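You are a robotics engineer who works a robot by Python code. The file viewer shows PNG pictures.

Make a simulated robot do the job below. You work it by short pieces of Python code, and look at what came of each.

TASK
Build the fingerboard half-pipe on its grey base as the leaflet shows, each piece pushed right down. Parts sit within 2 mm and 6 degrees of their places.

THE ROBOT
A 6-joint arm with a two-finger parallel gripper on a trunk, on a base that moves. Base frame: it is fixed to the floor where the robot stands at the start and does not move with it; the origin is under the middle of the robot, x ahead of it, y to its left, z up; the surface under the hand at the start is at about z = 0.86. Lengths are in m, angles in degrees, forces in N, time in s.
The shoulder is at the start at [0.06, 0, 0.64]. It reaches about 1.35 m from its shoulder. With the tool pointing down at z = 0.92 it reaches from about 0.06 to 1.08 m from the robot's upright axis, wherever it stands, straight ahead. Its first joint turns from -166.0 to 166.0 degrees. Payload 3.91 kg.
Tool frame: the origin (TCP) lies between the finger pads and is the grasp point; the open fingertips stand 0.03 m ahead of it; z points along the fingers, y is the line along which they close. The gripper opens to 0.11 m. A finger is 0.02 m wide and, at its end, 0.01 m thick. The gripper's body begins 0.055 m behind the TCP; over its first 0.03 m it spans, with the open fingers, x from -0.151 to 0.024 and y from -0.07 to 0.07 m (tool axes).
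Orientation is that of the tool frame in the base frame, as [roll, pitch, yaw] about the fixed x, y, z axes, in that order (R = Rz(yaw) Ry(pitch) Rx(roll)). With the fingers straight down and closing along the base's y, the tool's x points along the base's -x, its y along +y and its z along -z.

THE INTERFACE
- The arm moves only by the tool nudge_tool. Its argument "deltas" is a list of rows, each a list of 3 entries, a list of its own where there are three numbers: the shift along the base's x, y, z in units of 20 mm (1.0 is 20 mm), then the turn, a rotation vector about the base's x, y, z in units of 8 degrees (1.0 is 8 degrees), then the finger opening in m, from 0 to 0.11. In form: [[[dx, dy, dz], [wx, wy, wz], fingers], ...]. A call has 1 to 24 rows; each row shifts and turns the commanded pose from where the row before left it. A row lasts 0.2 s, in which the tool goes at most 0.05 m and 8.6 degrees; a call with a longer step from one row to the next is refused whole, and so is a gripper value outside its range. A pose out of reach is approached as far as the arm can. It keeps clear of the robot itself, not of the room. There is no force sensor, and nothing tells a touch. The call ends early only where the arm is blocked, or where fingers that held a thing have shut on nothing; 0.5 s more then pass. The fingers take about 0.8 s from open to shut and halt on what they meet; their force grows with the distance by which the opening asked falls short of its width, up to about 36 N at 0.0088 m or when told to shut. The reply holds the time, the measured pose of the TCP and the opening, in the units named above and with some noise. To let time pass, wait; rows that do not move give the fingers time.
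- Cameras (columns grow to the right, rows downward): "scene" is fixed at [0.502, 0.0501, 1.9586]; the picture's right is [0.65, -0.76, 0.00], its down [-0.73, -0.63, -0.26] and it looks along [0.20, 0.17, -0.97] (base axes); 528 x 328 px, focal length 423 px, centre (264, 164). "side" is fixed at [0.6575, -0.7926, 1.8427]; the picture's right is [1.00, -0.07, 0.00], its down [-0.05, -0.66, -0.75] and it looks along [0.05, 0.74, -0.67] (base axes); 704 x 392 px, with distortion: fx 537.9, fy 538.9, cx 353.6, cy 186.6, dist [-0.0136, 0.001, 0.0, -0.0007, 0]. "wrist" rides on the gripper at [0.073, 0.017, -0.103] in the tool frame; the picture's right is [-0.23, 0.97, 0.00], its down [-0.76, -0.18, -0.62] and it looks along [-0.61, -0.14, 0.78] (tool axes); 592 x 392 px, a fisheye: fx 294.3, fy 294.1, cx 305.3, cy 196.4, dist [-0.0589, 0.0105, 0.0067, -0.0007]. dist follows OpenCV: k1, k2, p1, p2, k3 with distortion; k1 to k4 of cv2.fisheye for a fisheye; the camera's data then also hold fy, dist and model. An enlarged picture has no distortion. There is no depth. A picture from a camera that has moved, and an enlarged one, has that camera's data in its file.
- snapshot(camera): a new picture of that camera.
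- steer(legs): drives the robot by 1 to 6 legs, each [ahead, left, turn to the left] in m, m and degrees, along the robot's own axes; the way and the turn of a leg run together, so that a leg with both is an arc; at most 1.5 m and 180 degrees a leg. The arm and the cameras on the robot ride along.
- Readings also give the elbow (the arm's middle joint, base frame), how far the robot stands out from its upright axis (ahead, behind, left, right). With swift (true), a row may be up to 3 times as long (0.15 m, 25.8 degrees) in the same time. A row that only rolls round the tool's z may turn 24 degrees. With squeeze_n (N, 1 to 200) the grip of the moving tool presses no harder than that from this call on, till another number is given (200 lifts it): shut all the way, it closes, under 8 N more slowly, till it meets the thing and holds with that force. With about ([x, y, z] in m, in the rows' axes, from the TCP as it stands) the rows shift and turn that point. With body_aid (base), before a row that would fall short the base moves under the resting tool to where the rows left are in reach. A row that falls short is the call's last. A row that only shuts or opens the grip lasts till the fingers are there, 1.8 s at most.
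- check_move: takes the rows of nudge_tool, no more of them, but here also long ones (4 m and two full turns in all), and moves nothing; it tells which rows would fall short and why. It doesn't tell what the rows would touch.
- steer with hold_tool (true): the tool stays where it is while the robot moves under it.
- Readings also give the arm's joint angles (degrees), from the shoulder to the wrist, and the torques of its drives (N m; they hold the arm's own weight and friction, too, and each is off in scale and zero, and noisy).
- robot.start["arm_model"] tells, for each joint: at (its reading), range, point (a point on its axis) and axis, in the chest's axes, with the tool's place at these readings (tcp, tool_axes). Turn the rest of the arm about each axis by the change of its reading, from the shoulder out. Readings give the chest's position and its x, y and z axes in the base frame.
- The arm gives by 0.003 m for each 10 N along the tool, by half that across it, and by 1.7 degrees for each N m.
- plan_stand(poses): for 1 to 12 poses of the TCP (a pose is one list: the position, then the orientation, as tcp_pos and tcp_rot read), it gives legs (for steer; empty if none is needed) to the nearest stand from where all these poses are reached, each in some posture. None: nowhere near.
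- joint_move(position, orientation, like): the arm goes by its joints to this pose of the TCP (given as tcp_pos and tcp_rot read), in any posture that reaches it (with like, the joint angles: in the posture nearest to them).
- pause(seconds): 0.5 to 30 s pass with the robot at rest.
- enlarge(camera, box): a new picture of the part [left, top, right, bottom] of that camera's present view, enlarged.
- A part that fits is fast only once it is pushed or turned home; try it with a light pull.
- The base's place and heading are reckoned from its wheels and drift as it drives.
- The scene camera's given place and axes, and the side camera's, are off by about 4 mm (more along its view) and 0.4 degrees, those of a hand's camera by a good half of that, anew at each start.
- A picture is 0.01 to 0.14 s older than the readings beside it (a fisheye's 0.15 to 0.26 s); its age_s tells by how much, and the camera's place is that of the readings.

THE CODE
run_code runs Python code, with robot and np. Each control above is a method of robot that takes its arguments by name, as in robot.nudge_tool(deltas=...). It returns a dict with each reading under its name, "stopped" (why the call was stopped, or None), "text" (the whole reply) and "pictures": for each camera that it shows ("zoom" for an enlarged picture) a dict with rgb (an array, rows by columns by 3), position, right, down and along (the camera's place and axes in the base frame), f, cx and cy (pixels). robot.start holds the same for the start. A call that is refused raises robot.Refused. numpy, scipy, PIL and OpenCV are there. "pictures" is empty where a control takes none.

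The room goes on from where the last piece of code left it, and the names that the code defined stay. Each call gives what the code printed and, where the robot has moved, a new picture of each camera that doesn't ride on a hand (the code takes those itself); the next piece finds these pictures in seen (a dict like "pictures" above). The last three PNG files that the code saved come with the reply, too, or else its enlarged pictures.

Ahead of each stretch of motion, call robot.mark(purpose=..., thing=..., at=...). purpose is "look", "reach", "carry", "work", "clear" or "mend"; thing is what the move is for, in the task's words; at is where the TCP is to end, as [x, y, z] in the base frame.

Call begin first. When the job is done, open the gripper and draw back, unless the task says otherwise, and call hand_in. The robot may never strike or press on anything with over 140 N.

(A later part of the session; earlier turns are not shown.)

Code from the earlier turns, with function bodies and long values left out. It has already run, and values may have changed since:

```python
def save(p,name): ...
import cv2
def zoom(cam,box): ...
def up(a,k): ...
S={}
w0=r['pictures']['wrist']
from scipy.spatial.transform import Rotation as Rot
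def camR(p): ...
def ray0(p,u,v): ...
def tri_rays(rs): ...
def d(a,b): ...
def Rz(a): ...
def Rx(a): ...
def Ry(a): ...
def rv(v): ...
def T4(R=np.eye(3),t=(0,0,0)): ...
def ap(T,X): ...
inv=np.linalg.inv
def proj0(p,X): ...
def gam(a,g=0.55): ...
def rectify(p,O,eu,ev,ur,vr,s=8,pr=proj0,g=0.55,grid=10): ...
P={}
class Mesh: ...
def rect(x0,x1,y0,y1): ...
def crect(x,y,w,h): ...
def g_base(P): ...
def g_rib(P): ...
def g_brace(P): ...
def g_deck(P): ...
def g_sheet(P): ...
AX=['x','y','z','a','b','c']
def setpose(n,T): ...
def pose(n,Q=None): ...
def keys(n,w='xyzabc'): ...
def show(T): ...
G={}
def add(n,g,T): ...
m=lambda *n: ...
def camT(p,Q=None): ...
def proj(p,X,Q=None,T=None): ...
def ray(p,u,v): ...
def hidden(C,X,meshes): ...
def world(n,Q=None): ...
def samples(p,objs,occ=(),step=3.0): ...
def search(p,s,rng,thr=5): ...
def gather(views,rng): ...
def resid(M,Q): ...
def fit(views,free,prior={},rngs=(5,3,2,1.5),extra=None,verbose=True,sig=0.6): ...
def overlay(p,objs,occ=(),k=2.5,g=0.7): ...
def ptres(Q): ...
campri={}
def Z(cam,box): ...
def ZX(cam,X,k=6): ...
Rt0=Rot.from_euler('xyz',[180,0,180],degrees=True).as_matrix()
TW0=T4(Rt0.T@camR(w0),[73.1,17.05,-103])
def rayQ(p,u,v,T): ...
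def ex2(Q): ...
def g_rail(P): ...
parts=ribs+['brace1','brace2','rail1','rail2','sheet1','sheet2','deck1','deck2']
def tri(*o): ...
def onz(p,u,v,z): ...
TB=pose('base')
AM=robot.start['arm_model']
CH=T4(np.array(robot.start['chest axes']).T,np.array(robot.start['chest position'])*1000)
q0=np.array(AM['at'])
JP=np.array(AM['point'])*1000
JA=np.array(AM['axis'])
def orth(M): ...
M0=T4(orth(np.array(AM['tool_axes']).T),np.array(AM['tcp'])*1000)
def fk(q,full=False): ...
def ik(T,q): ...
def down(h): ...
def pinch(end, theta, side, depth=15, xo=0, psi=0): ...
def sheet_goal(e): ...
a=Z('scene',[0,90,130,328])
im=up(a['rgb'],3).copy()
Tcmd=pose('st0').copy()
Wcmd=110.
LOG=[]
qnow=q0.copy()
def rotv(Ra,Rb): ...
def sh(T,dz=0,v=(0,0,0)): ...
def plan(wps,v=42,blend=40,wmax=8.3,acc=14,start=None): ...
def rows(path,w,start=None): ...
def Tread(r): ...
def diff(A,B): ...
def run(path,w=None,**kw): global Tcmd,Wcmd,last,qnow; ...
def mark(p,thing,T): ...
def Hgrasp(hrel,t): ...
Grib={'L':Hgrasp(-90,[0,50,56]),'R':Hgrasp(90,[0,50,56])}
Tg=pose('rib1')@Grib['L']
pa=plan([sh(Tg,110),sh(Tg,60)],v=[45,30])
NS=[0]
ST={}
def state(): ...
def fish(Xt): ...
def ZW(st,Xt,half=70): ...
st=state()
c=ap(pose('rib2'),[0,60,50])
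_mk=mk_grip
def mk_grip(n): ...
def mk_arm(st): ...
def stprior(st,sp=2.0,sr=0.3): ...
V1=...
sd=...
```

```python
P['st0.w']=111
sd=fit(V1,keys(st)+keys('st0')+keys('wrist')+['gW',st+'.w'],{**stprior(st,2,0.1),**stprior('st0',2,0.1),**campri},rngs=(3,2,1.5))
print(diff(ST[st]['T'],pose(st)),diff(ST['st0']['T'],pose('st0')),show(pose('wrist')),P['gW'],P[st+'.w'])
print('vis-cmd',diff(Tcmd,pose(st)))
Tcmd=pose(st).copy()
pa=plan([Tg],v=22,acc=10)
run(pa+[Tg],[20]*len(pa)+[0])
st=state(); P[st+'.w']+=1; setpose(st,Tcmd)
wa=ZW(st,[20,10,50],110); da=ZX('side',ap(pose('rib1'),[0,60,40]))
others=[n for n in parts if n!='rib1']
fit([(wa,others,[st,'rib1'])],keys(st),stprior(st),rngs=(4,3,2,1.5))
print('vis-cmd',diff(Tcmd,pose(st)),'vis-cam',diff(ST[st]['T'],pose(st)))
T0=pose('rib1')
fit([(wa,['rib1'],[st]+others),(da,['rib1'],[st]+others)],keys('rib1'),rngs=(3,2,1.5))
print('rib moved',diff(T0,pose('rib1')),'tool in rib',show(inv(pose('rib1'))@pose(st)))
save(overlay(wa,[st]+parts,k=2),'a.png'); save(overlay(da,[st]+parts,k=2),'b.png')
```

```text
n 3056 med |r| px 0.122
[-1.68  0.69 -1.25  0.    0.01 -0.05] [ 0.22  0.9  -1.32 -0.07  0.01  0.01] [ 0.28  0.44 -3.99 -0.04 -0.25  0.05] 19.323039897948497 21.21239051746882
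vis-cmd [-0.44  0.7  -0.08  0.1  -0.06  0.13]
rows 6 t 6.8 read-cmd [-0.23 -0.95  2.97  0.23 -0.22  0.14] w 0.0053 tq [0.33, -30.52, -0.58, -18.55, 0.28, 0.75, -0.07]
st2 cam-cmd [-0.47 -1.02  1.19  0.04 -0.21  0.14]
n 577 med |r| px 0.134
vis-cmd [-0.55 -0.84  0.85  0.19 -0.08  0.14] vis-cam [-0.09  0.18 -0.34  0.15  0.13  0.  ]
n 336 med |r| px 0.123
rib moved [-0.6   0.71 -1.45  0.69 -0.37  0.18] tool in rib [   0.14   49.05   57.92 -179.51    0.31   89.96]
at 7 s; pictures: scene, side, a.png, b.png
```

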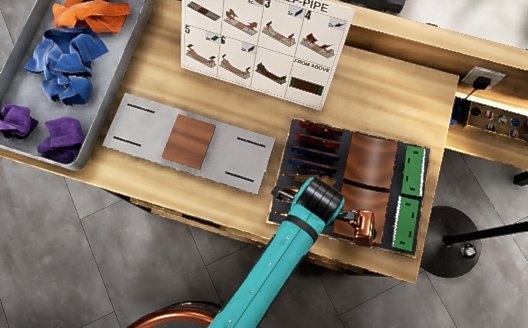

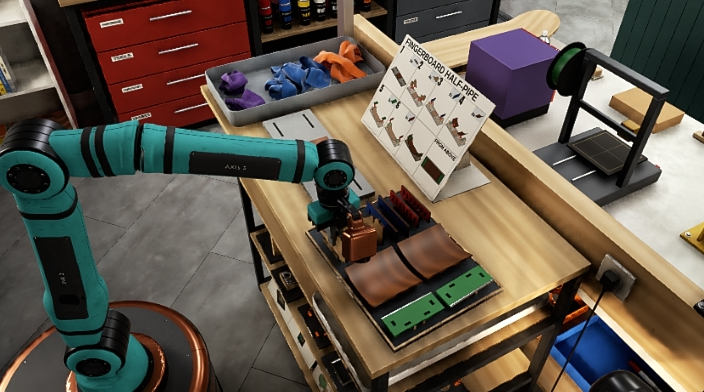

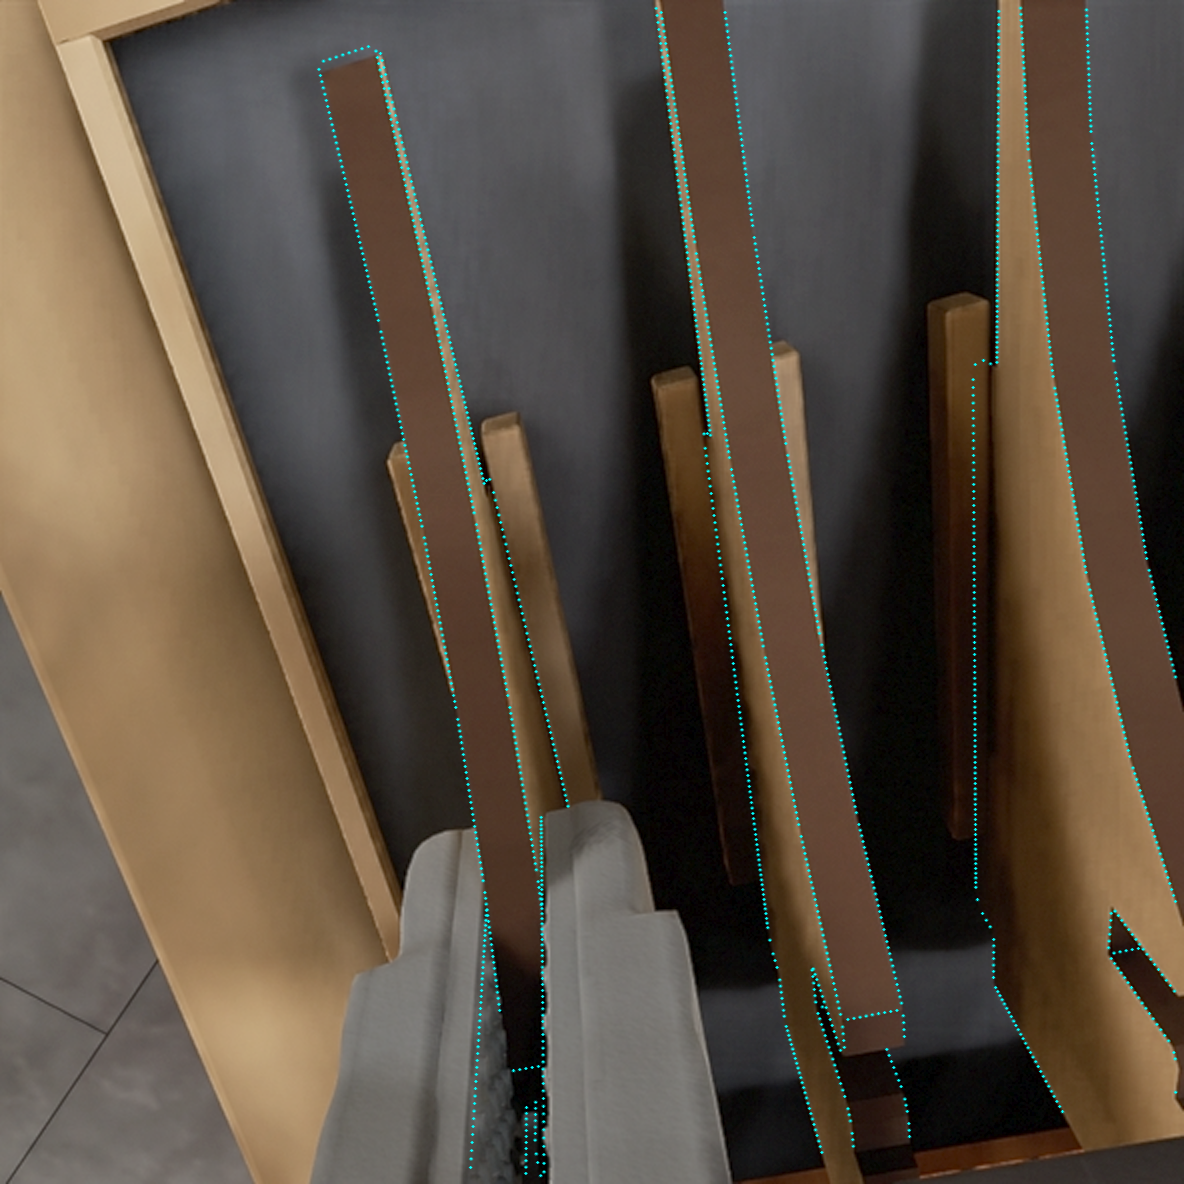

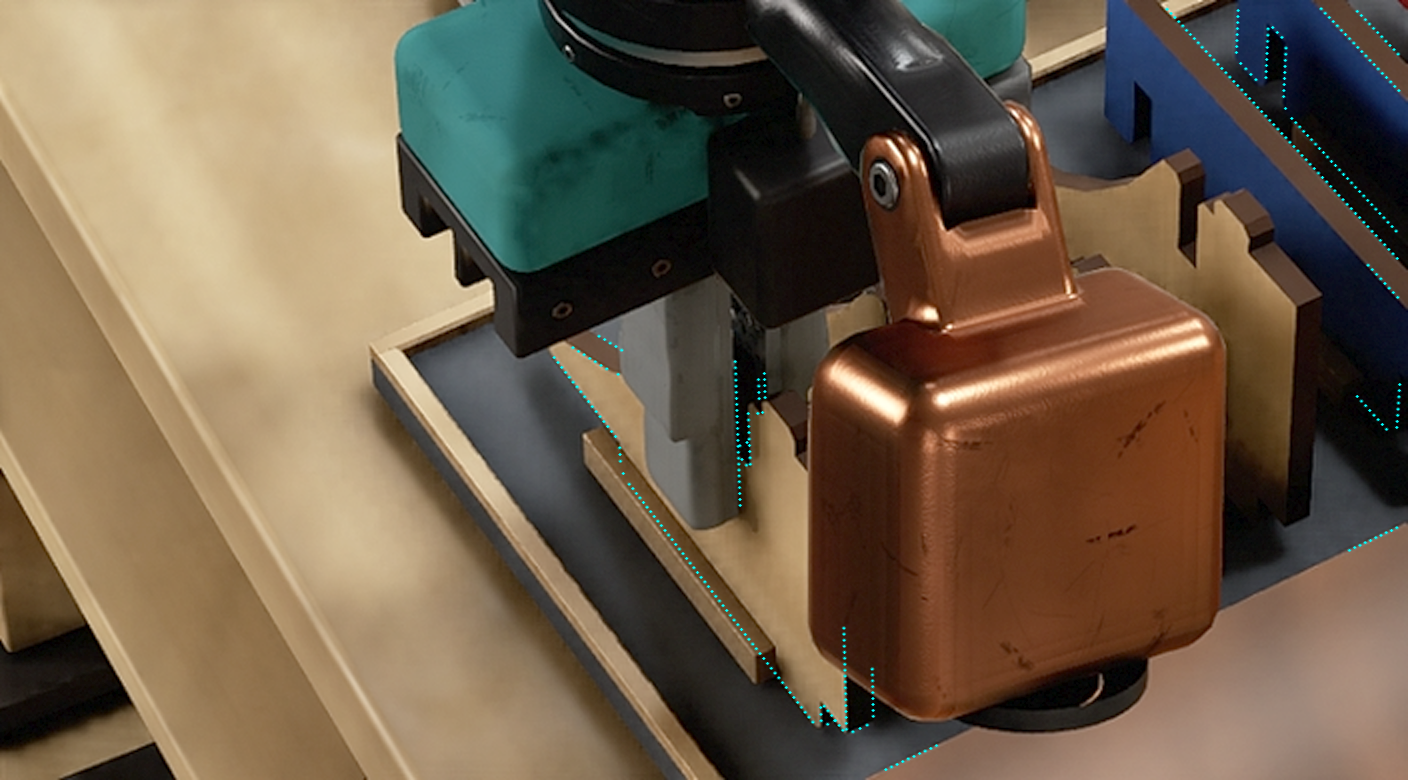

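```python
setpose('rib1',T0)
def held0(st,n):
    H=inv(pose(st))@pose(n); print('part in tool',show(H)); return H
def flatH(H):
    # a plate lies flat between the pads: its x axis along the tool's y, centred
    x=H[:3,0]; s=np.sign(x[1]); R=Rot.align_vectors([[0,s,0]],[x])[0].as_matrix(); H=T4(R)@H; H[1,3]=0; return H
H=flatH(held0(st,'rib1')); print(show(H))
TB=pose('base')
def rib_goal(e,sx): return pose('base')@T4(Rz(180 if e>0 else 0),[sx*50,e*210.05,0])
Gl=rib_goal(1,1); Tp=Gl@inv(H); print(show(Tp))
def withR(T,R): T=T.copy(); T[:3,:3]=R; return T
pa=plan([sh(Tcmd,30),sh(Tcmd,125),sh(Tp,70),sh(Tp,16)],v=[20,40,45,20],blend=[5,45,28],wmax=13)
print(len(pa)); 
for T in pa: print(show(T@H),np.round(ik(T,qnow)))
print(robot.check_move(deltas=rows(pa,0))['text'] if len(pa)<=24 else '')
```

```text
part in tool [-49.65   0.6   56.73 179.86  -0.16  90.14]
[-49.65   0.    56.73 179.86   0.    90.  ]
[610.3  599.11 932.34 180.    -0.14 -66.87]
23
[696.41  18.63 882.28  -0.14   0.    27.56] [ -6.   3.   0. 101.   0.  76.  68.]
[696.41  18.63 900.58  -0.14   0.    27.56] [-6.  2.  0. 99.  0. 78. 68.]
[696.41  18.63 923.34  -0.14   0.    27.56] [-6.  2.  0. 97.  0. 80. 68.]
[696.4   18.69 958.6   -0.14   0.    27.56] [-6.  2.  0. 94.  0. 84. 68.]
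[694.43  35.4  992.08  -0.14   0.    27.56] [-7.  2.  0. 90.  0. 88. 70.]
[700.12  59.91 996.36  -0.13   0.01  38.56] [-9.  2.  0. 90. -0. 88. 61.]
[703.63 104.24 993.06  -0.13   0.03  51.33] [-13.   2.   0.  90.  -0.  88.  51.]
[704.92 152.67 989.05  -0.12   0.04  64.12] [-16.   3.   0.  90.  -0.  87.  42.]
[704.01 202.18 985.04  -0.11   0.05  76.92] [-20.   4.   0.  89.  -0.  87.  33.]
[700.69 252.24 981.03  -0.1    0.06  89.71] [-23.   5.   0.  89.  -0.  87.  23.]
[694.91 302.32 977.02  -0.08   0.06 102.51] [-27.   6.   0.  88.  -0.  87.  14.]
[686.73 351.87 973.01  -0.07   0.07 115.3 ] [-30.   7.   0.  86.  -0.  87.   4.]
[676.33 400.36 969.    -0.05   0.06 128.09] [-33.   9.   0.  85.  -0.  87.  -5.]
[663.98 447.33 964.98  -0.04   0.06 140.89] [-36.  11.   0.  83.  -0.  87. -15.]
[650.09 492.4  960.97  -0.03   0.05 153.68] [-38.  13.   0.  81.  -0.  87. -25.]
[635.1  535.25 956.96  -0.01   0.04 166.48] [-41.  15.   0.  78.  -0.  87. -36.]
[619.54 575.72 952.96  -0.01   0.03 179.27] [-43.  17.   0.  75.  -0.  88. -46.]
[ 604.13  613.26  949.     -0.      0.01 -168.09] [-46.  20.   0.  72.  -0.  88. -56.]
[ 594.06  628.11  945.98   -0.      0.   -158.37] [-47.  21.   0.  71.  -0.  88. -65.]
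[ 591.32  640.63  935.57    0.      0.   -156.87] [-47.  22.   0.  71.  -0.  88. -66.]
[ 590.85  644.64  916.57    0.      0.   -156.87] [-47.  22.   0.  72.  -0.  86. -66.]
[ 590.85  644.64  898.27    0.      0.   -156.87] [-47.  22.   0.  74.  -0.  84. -66.]
[ 590.85  644.64  891.49    0.      0.   -156.87] [-47.  22.   0.  75.  -0.  83. -66.]
every row is in reach
at 7 s; pictures: scene, side
```

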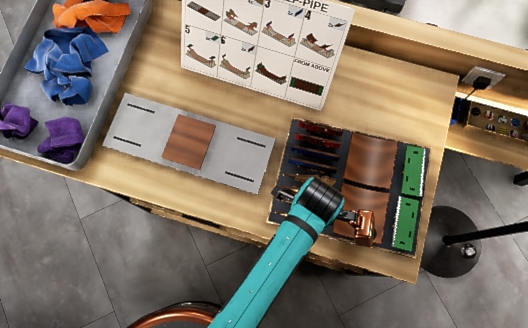

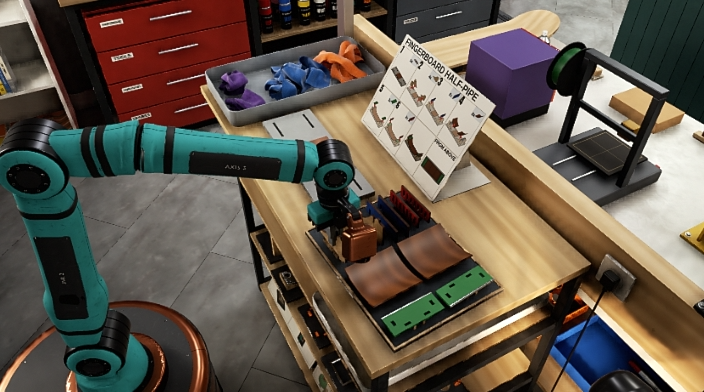

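```python
mark('carry','first rib',Tp)
run(pa,0,swift=True)
def hold_prior(st,n,H,sg=(0.3,0.15,0.3,0.15,0.15,0.15)):
    def ex(Q):
        Hn=inv(pose(st,Q))@pose(n,Q); D=Hn@inv(H); c=np.array([0,0,20.])
        return np.r_[ap(D,c)-c,Rot.from_matrix(D[:3,:3]).as_rotvec(degrees=True)]/np.array(sg)
    return ex
def measure(n,H,refs,occ=(),wz=(([20,10,50],110),),side_at=None,scene=False,sg=(0.15,0.15,0.15,0.15,0.08,0.15),pics=True):
    global st,views
    st=state(); P[st+'.w']+=1; setpose(st,Tcmd if np.linalg.norm(diff(Tcmd,ST[st]['T'])[:3])<3.5 else ST[st]['T']); setpose(n,pose(st)@H); arm=mk_arm(st)
    ws=[ZW(st,*a) for a in wz]; c=world(n)[0].mean(0) if side_at is None else side_at
    fx=[ZX('side',c)]+([ZX('scene',c)] if scene else [])
    refs=list(refs); occ=list(occ)
    fit([(p,refs,[st,n]+occ) for p in ws],keys(st),stprior(st,1.5,0.2),rngs=(6,4,3,2,1.5))
    setpose(n,pose(st)@H)
    views=[(p,refs+[n],[st]+occ) for p in ws]+[(p,[n],refs+occ+[st,arm]) for p in fx]
    sd=fit(views,keys(st)+keys(n),stprior(st,1.5,0.2),rngs=(2.5,2,1.5,1.2),extra=hold_prior(st,n,H,sg))
    Hn=inv(pose(st))@pose(n)
    print('vis-cmd',diff(Tcmd,pose(st)),'vis-cam',diff(ST[st]['T'],pose(st)),'\nin-hand change',np.round(hold_prior(st,n,H,np.ones(6))(P),2),'sd',np.round([sd[k] for k in keys(n)],2))
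    ST[st].update(vis=pose(st),views=views)
    if pics:
        for p,f in zip(ws[:1]+fx+ws[1:],('a.png','b.png','c.png')): save(overlay(p,[st,n]+refs,occ+([arm] if p['cam']!='wrist' else []),k=1.6 if p['cam']!='scene' else 2),f)
    return Hn
def err(n,Gl,c=(0,0,0)):
    D=inv(Gl)@pose(n); e=np.r_[ap(D,c)-c,Rot.from_matrix(D[:3,:3]).as_rotvec(degrees=True)]; print(n,'vs goal at',c,np.round(e,2)); return e
Hn=measure('rib1',H,['base'],wz=(([20,10,50],110),([60,40,70],100)))
e=err('rib1',Gl,(0,50,-10))
```

```text
rows 23 t 12.5 read-cmd [-0.2  -0.81  3.36  0.35  0.04 -0.23] w 0.0053 tq [0.39, -49.74, -0.06, -19.29, 0.62, 0.43, -0.01]
st3 cam-cmd [ 0.27 -0.84  1.81  0.31  0.11 -0.09]
n 409 med |r| px 0.126
n 1083 med |r| px 0.178
vis-cmd [-0.42 -1.21  1.45  0.16 -0.02 -0.15] vis-cam [-0.7  -0.37 -0.36 -0.14 -0.13 -0.06] 
in-hand change [ 0.15 -0.03  0.15  0.   -0.02  0.1 ] sd [0.05 0.09 0.15 0.08 0.05 0.03]
rib1 vs goal at (0, 50, -10) [ 0.74  0.92 17.29 -0.16  0.08 -0.25]
at 13 s; pictures: scene, side, a.png, b.png, c.png
```

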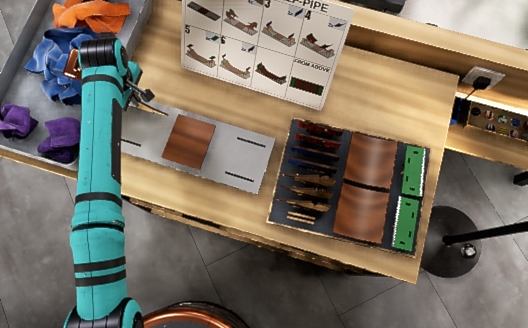

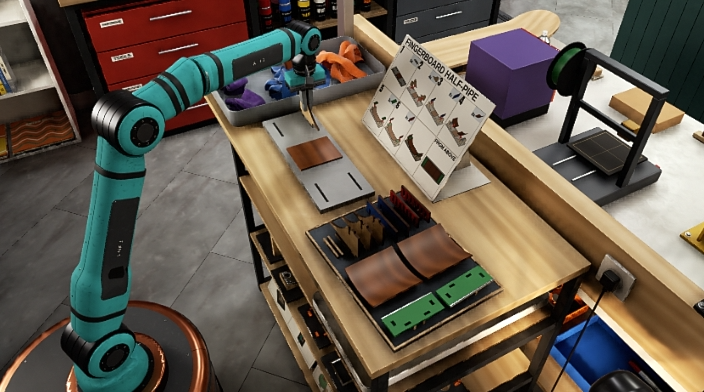

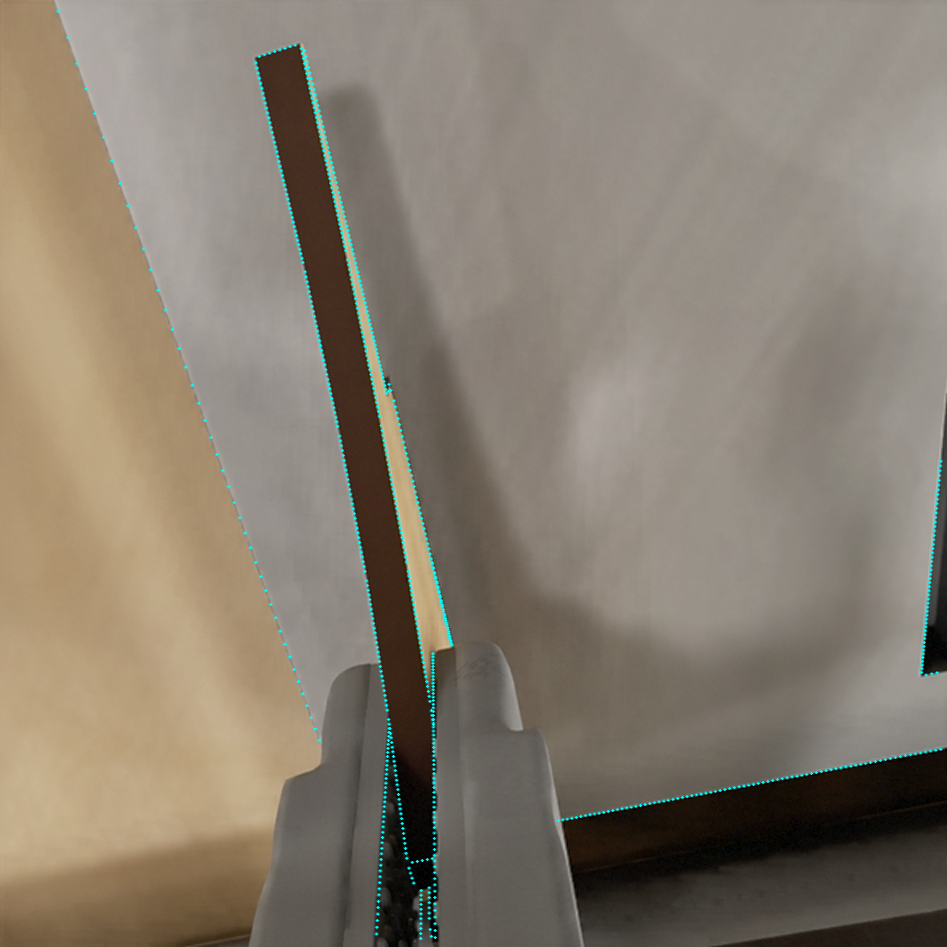

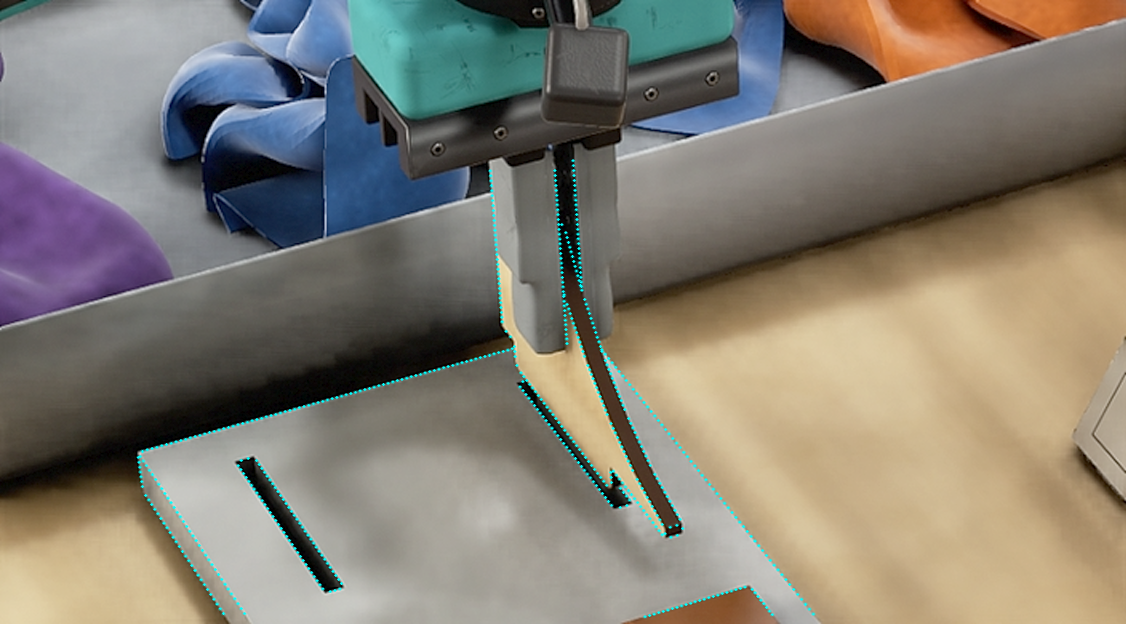

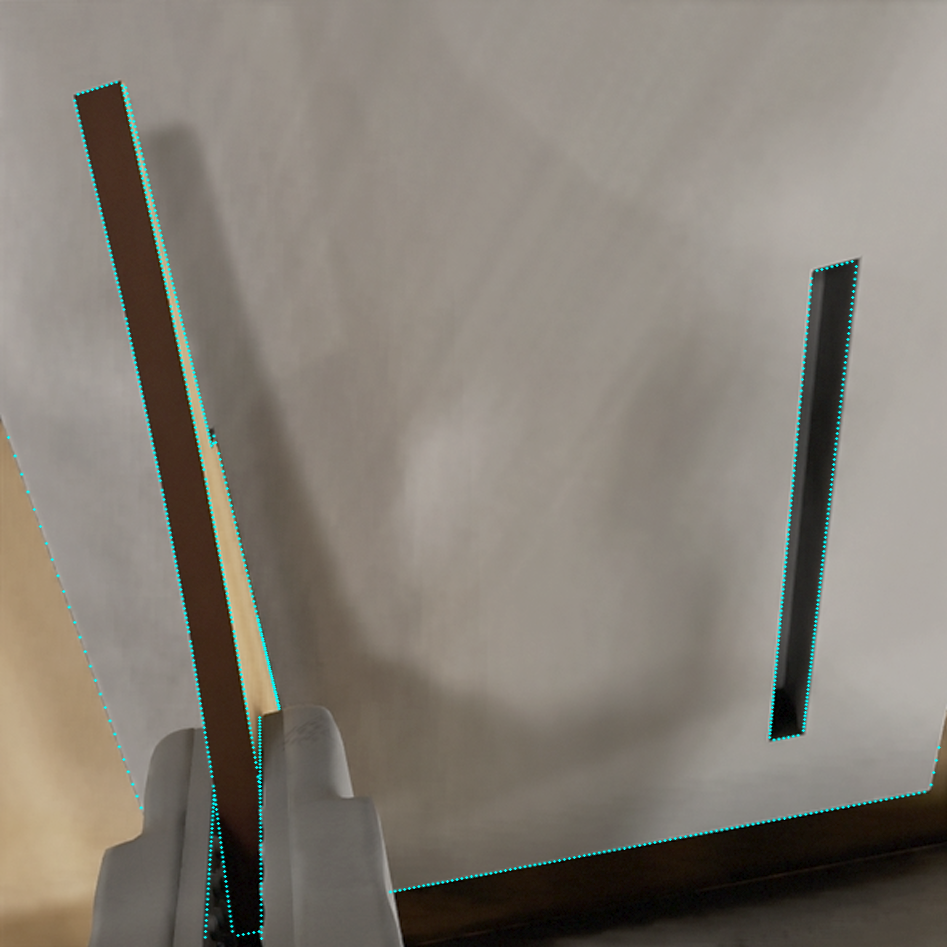

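```python
def servo(n,Gl,dz,v=8,extra=(0,0,0),acc=8):
    global Tcmd
    Hn=inv(pose(st))@pose(n); Tcmd=pose(st).copy()
    run(plan([sh(Gl@T4(np.eye(3),extra)@inv(Hn),dz)],v=v,acc=acc))
WZ=(([20,10,50],110),([60,40,70],100))
servo('rib1',Gl,11.7)
Hn=measure('rib1',H,['base'],wz=WZ)
e=err('rib1',Gl,(0,50,-10))
```

```text
rows 2 t 13.5 read-cmd [-0.31  1.16  1.71 -0.04 -0.02  0.27] w 0.0053 tq [0.26, -50.43, -0.96, -19.33, 0.55, 0.27, 0.02]
st4 cam-cmd [-0.45 -0.64 -0.18 -0.06 -0.07  0.16]
n 358 med |r| px 0.091
n 1096 med |r| px 0.205
vis-cmd [-0.03  0.44 -0.33 -0.37 -0.35  0.19] vis-cam [ 0.42  1.08 -0.16 -0.31 -0.28  0.03] 
in-hand change [ 0.17 -0.04  0.29 -0.06 -0.04  0.06] sd [0.05 0.07 0.14 0.07 0.05 0.03]
rib1 vs goal at (0, 50, -10) [-0.31  0.13 11.23  0.45  0.11  0.24]
at 14 s; pictures: scene, side, a.png, b.png, c.png
```

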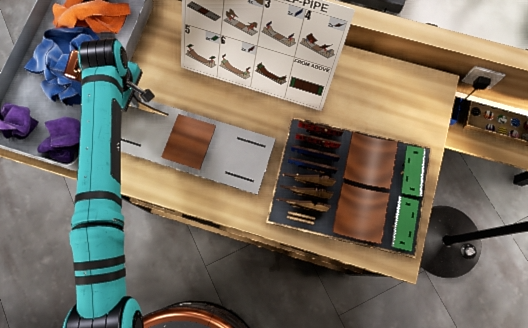

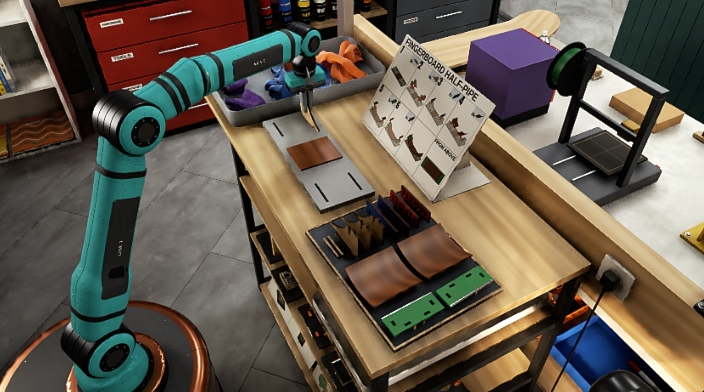

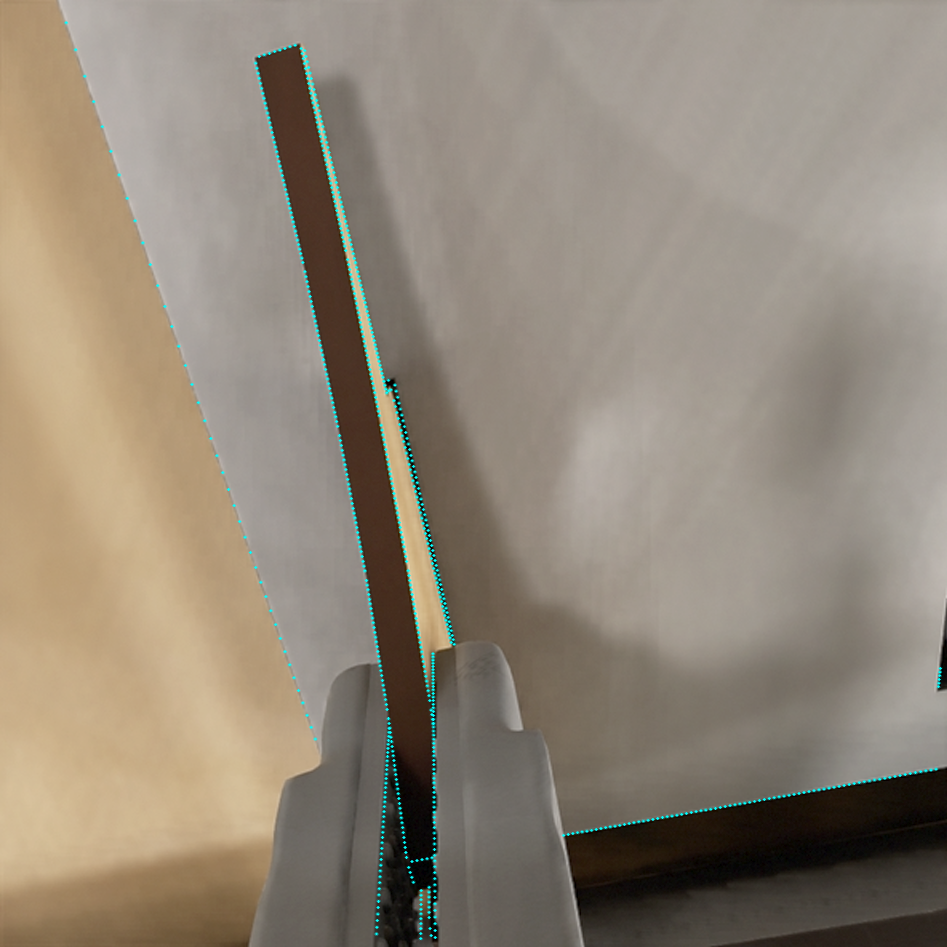

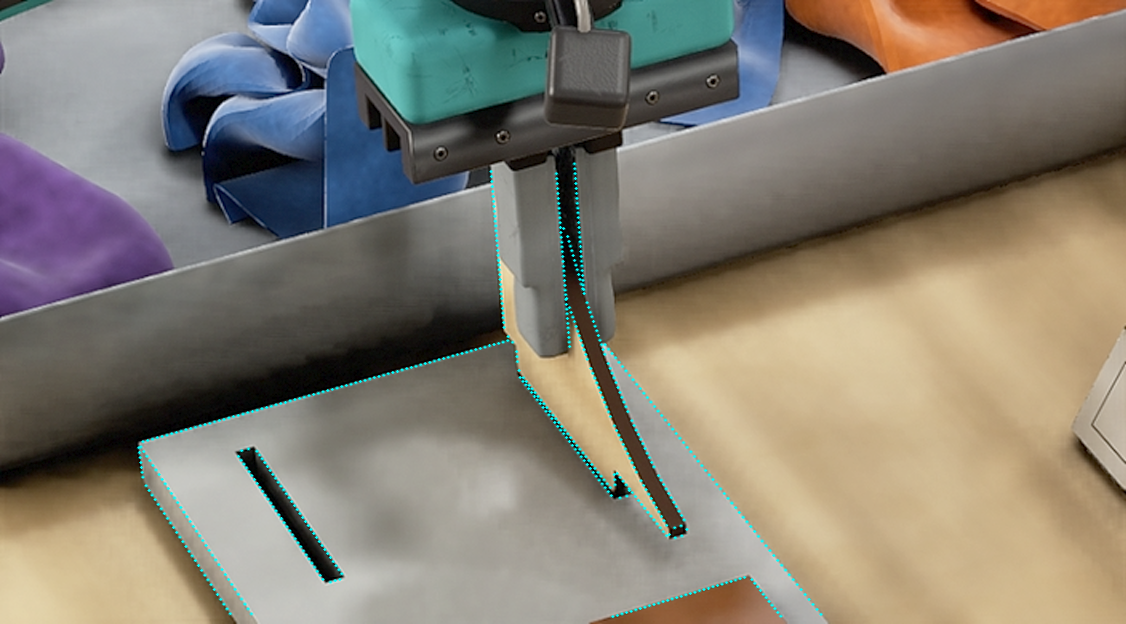

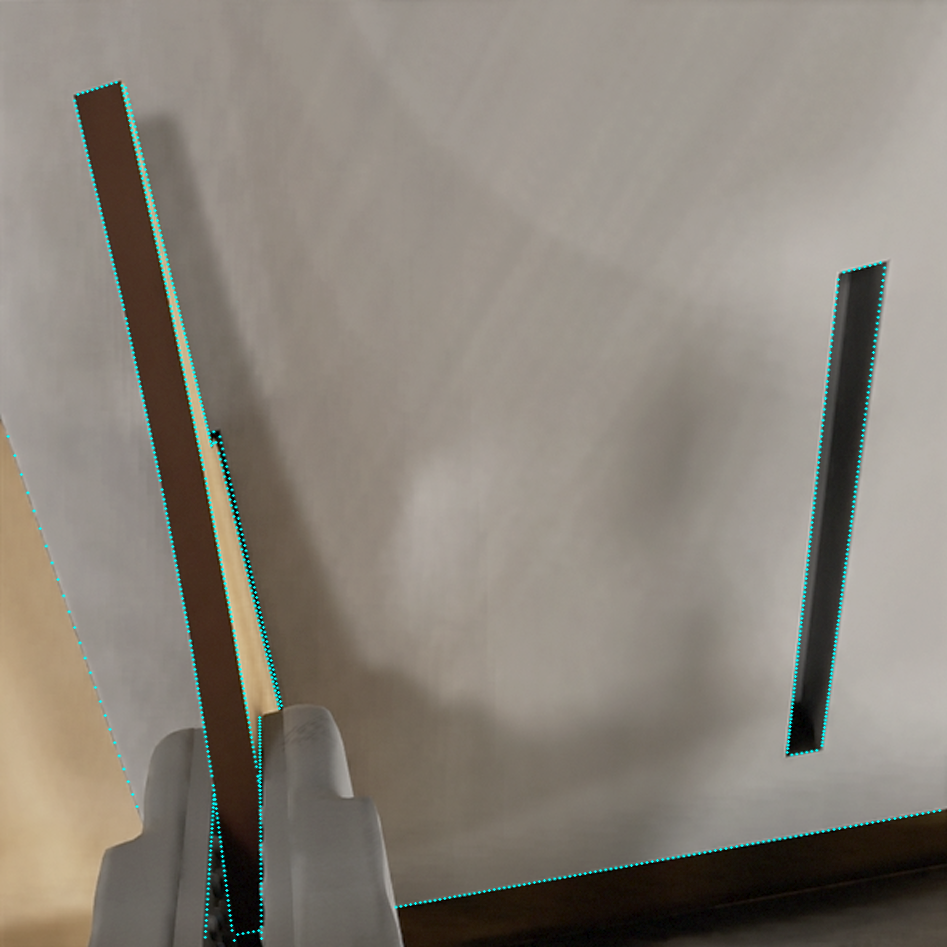

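```python
def trim(n,Gl,c,dz,kp=0.75,kr=0.5,off=(0,0)):
    # commanded pose that takes out part of the error seen at the point c of the part and puts it dz above its place
    D=inv(Gl)@pose(n); e=ap(D,c)-np.array(c)-[off[0],off[1],dz]; r=Rot.from_matrix(D[:3,:3]).as_rotvec(degrees=True)
    cw=ap(pose(n),c); dp=-Gl[:3,:3]@(e*[kp,kp,1]); R=rv(-Gl[:3,:3]@r*kr)
    return T4(R,cw+dp-R@cw)@Tcmd
T1=trim('rib1',Gl,(0,50,-10),7.8)
run([sh(T1,3.0),sh(T1,2.2),sh(T1,1.1),T1])
Hn=measure('rib1',H,['base'],wz=WZ)
e=err('rib1',Gl,(0,50,-10))
```

```text
rows 4 t 14.6 read-cmd [ 0.28  0.47  1.04 -0.41 -0.24  0.09] w 0.0053 tq [-0.67, -50.42, -0.17, -20.0, 0.47, 0.31, -0.04]
st5 cam-cmd [-0.93  0.89  0.86 -0.18 -0.11  0.27]
n 312 med |r| px 0.105
n 1058 med |r| px 0.203
vis-cmd [-0.29  0.13  1.58 -0.42 -0.37  0.24] vis-cam [ 0.64 -0.76  0.72 -0.24 -0.26 -0.02] 
in-hand change [ 0.2  -0.06  0.3   0.02 -0.08  0.11] sd [0.05 0.07 0.15 0.07 0.06 0.03]
rib1 vs goal at (0, 50, -10) [0.19 0.29 9.7  0.25 0.14 0.12]
at 15 s; pictures: scene, side, a.png, b.png, c.png
```

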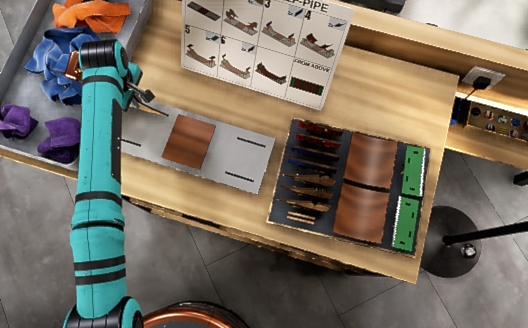

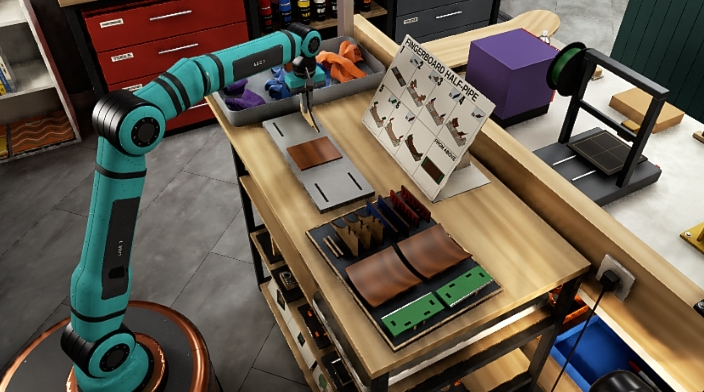

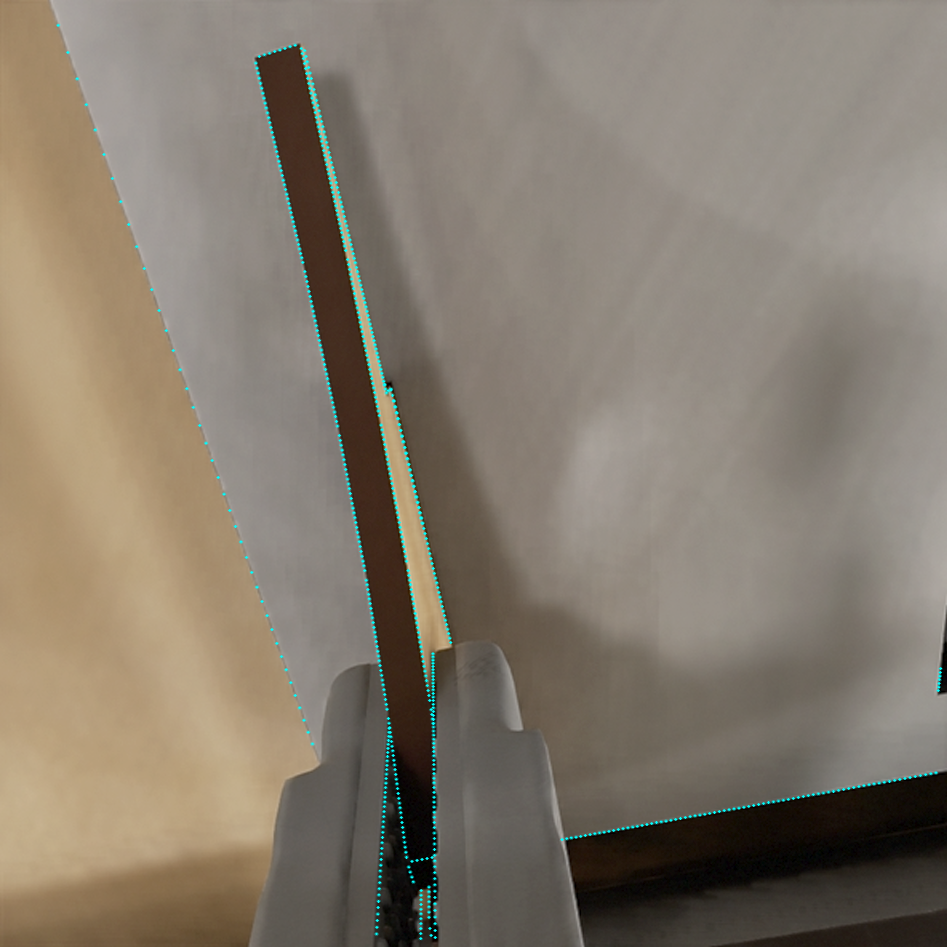

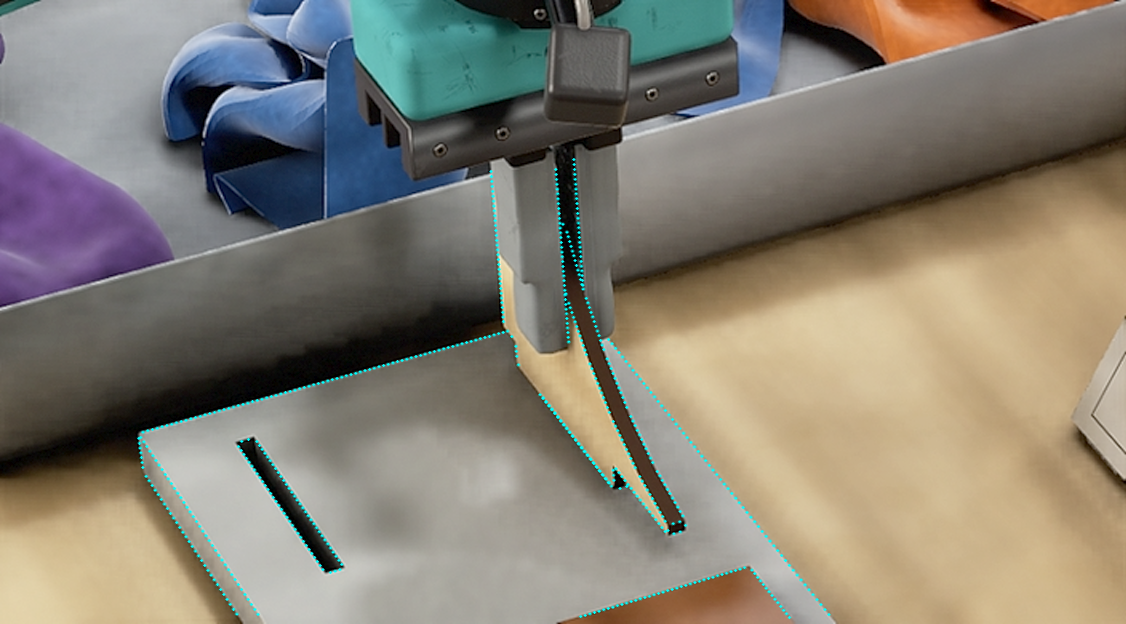

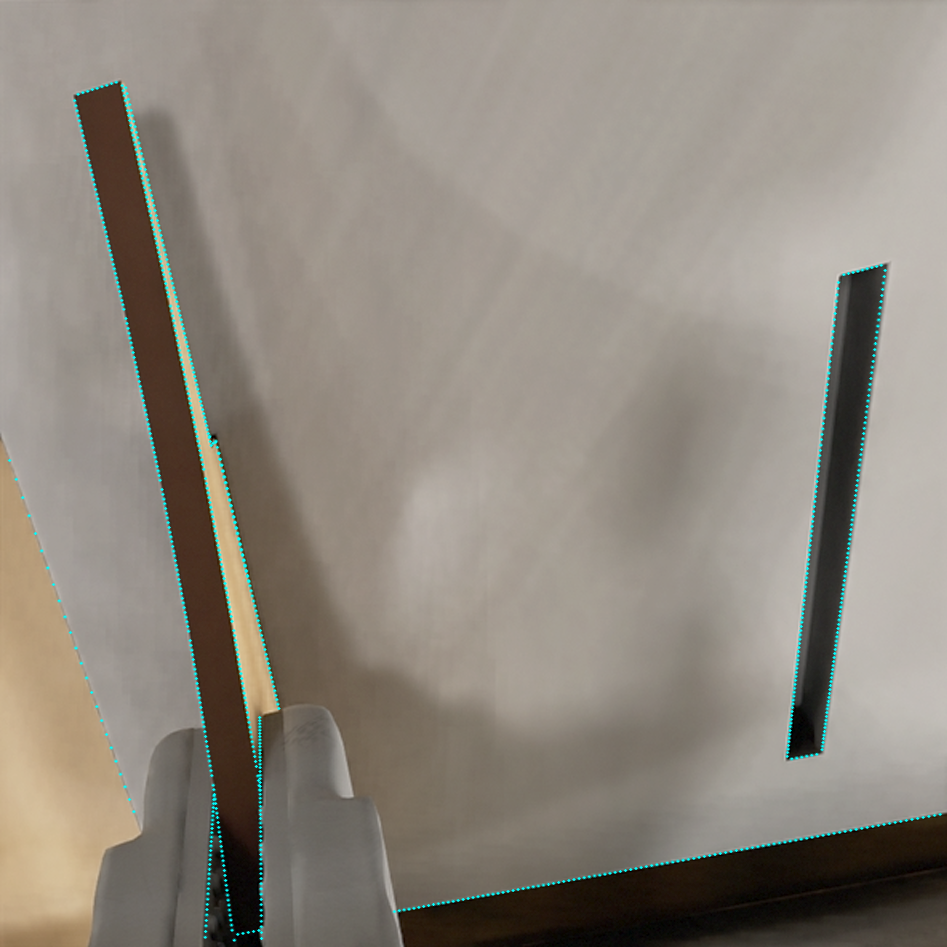

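```python
Hn=measure('rib1',H,['base'],wz=WZ,pics=False)
e=err('rib1',Gl,(0,50,-10))
```

```text
st6 cam-cmd [-0.93  0.89  0.86 -0.18 -0.11  0.27]
n 312 med |r| px 0.11
n 1058 med |r| px 0.204
vis-cmd [-0.29  0.14  1.57 -0.43 -0.37  0.25] vis-cam [ 0.64 -0.75  0.71 -0.25 -0.26 -0.02] 
in-hand change [ 0.2  -0.06  0.3   0.02 -0.08  0.11] sd [0.05 0.07 0.15 0.07 0.06 0.03]
rib1 vs goal at (0, 50, -10) [0.19 0.28 9.69 0.25 0.13 0.12]
at 15 s; pictures: 073_zoom.png, 074_zoom.png, 075_zoom.png
```

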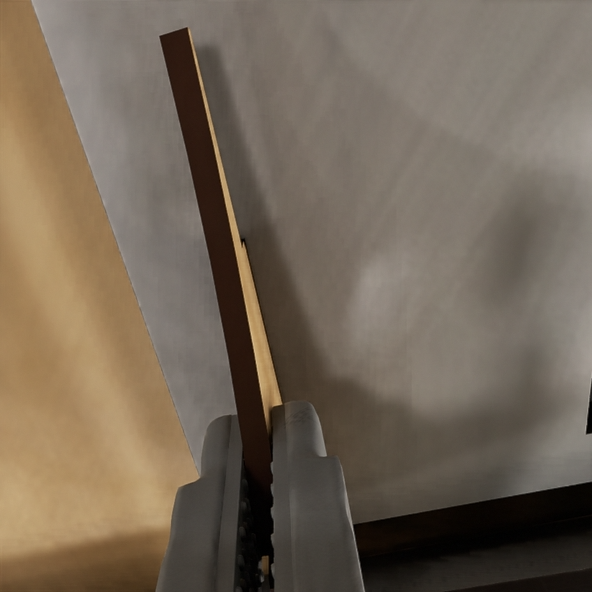

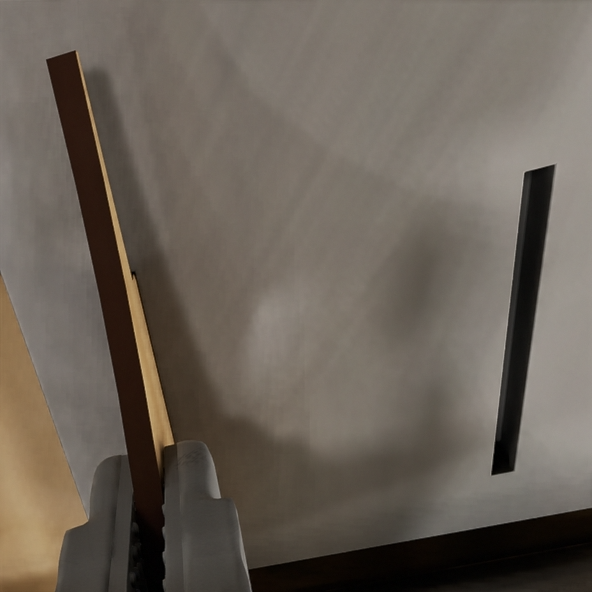

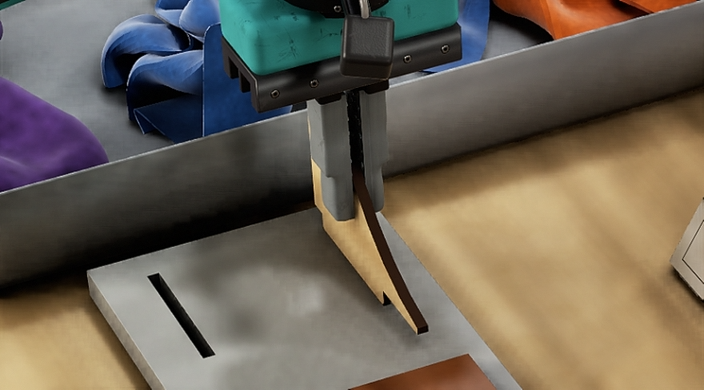

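```python
def rest(s=0.5):
    global last
    last=robot.pause(seconds=s); print('t',last['time_s'],'read-cmd',diff(Tcmd,Tread(last)),'w',last['width'],'tq',last['joint torques'])
rest()
Hn=measure('rib1',H,['base'],wz=WZ,pics=False); save(overlay(views[2][0],['rib1'],[st,'base'],k=1),'a.png')
e=err('rib1',Gl,(0,50,-10))
```

```text
t 15.1 read-cmd [ 0.58 -0.13  2.14 -0.03  0.14  0.19] w 0.0053 tq [0.67, -50.16, -0.12, -19.53, 0.45, 0.25, -0.15]
st7 cam-cmd [-0.68 -0.75 -0.27  0.23  0.11  0.15]
n 309 med |r| px 0.073
n 968 med |r| px 0.19
vis-cmd [ 0.36 -0.81  0.34 -0.04 -0.09  0.19] vis-cam [ 1.04 -0.06  0.61 -0.26 -0.2   0.03] 
in-hand change [ 0.13 -0.03  0.09 -0.07  0.    0.06] sd [0.06 0.1  0.19 0.08 0.07 0.04]
rib1 vs goal at (0, 50, -10) [ 0.19  0.87  8.67 -0.13 -0.06  0.11]
at 15 s; pictures: scene, side, a.png
```

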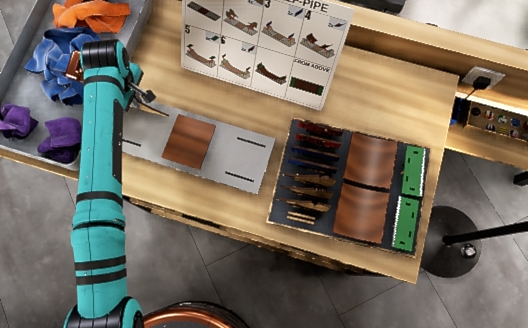

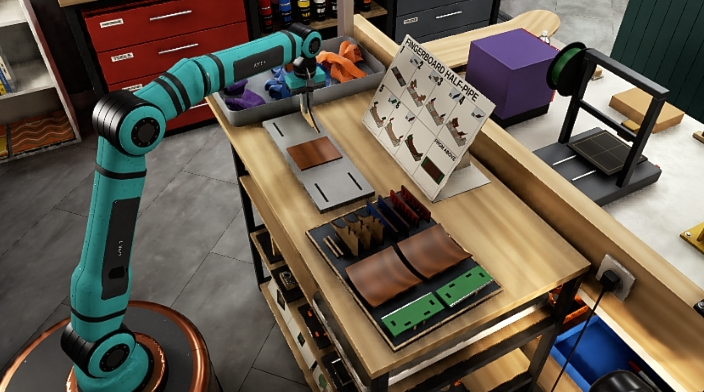

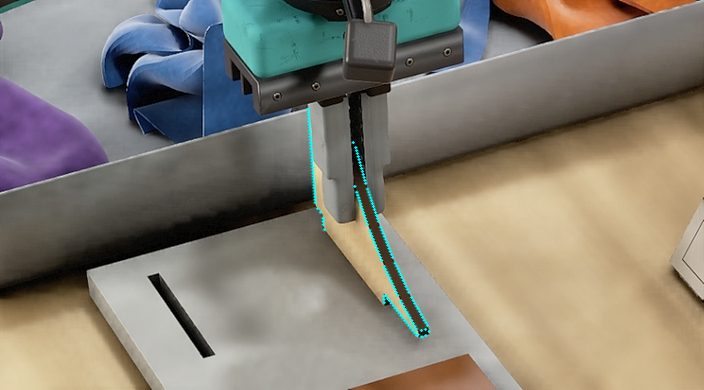

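```python
T1=trim('rib1',Gl,(0,50,-10),-4.0,kp=0.85)
mark('work','first rib',Tp)
run([sh(T1,z) for z in(11.5,9.5,7,4.5,2,0)]); rest()
Hn=measure('rib1',H,['base'],wz=WZ,sg=(0.3,0.15,1.0,0.15,0.3,0.15))
e=err('rib1',Gl,(0,50,-10))
```

```text
rows 6 t 16.5 read-cmd [-0.72 -0.53  5.31 -0.08 -0.07  0.24] w 0.0053 tq [-0.2, -42.83, 0.32, -15.55, 0.63, 0.45, -0.01]
t 17.0 read-cmd [-0.72 -0.53  5.31 -0.08 -0.07  0.24] w 0.0053 tq [0.13, -42.28, -0.76, -15.12, 0.6, 0.23, -0.01]
st8 cam-cmd [-1.09 -0.5   3.66 -0.04 -0.    0.14]
n 310 med |r| px 0.086
n 924 med |r| px 0.171
vis-cmd [ 0.12 -0.96  4.62 -0.31 -0.27  0.12] vis-cam [ 1.21 -0.46  0.97 -0.27 -0.26 -0.02] 
in-hand change [ 0.13 -0.06  0.45 -0.08  0.08  0.06] sd [0.07 0.08 0.4  0.18 0.08 0.04]
rib1 vs goal at (0, 50, -10) [ 0.22  0.6  -0.07  0.32  0.02 -0.01]
at 17 s; pictures: scene, side, a.png, b.png, c.png
```

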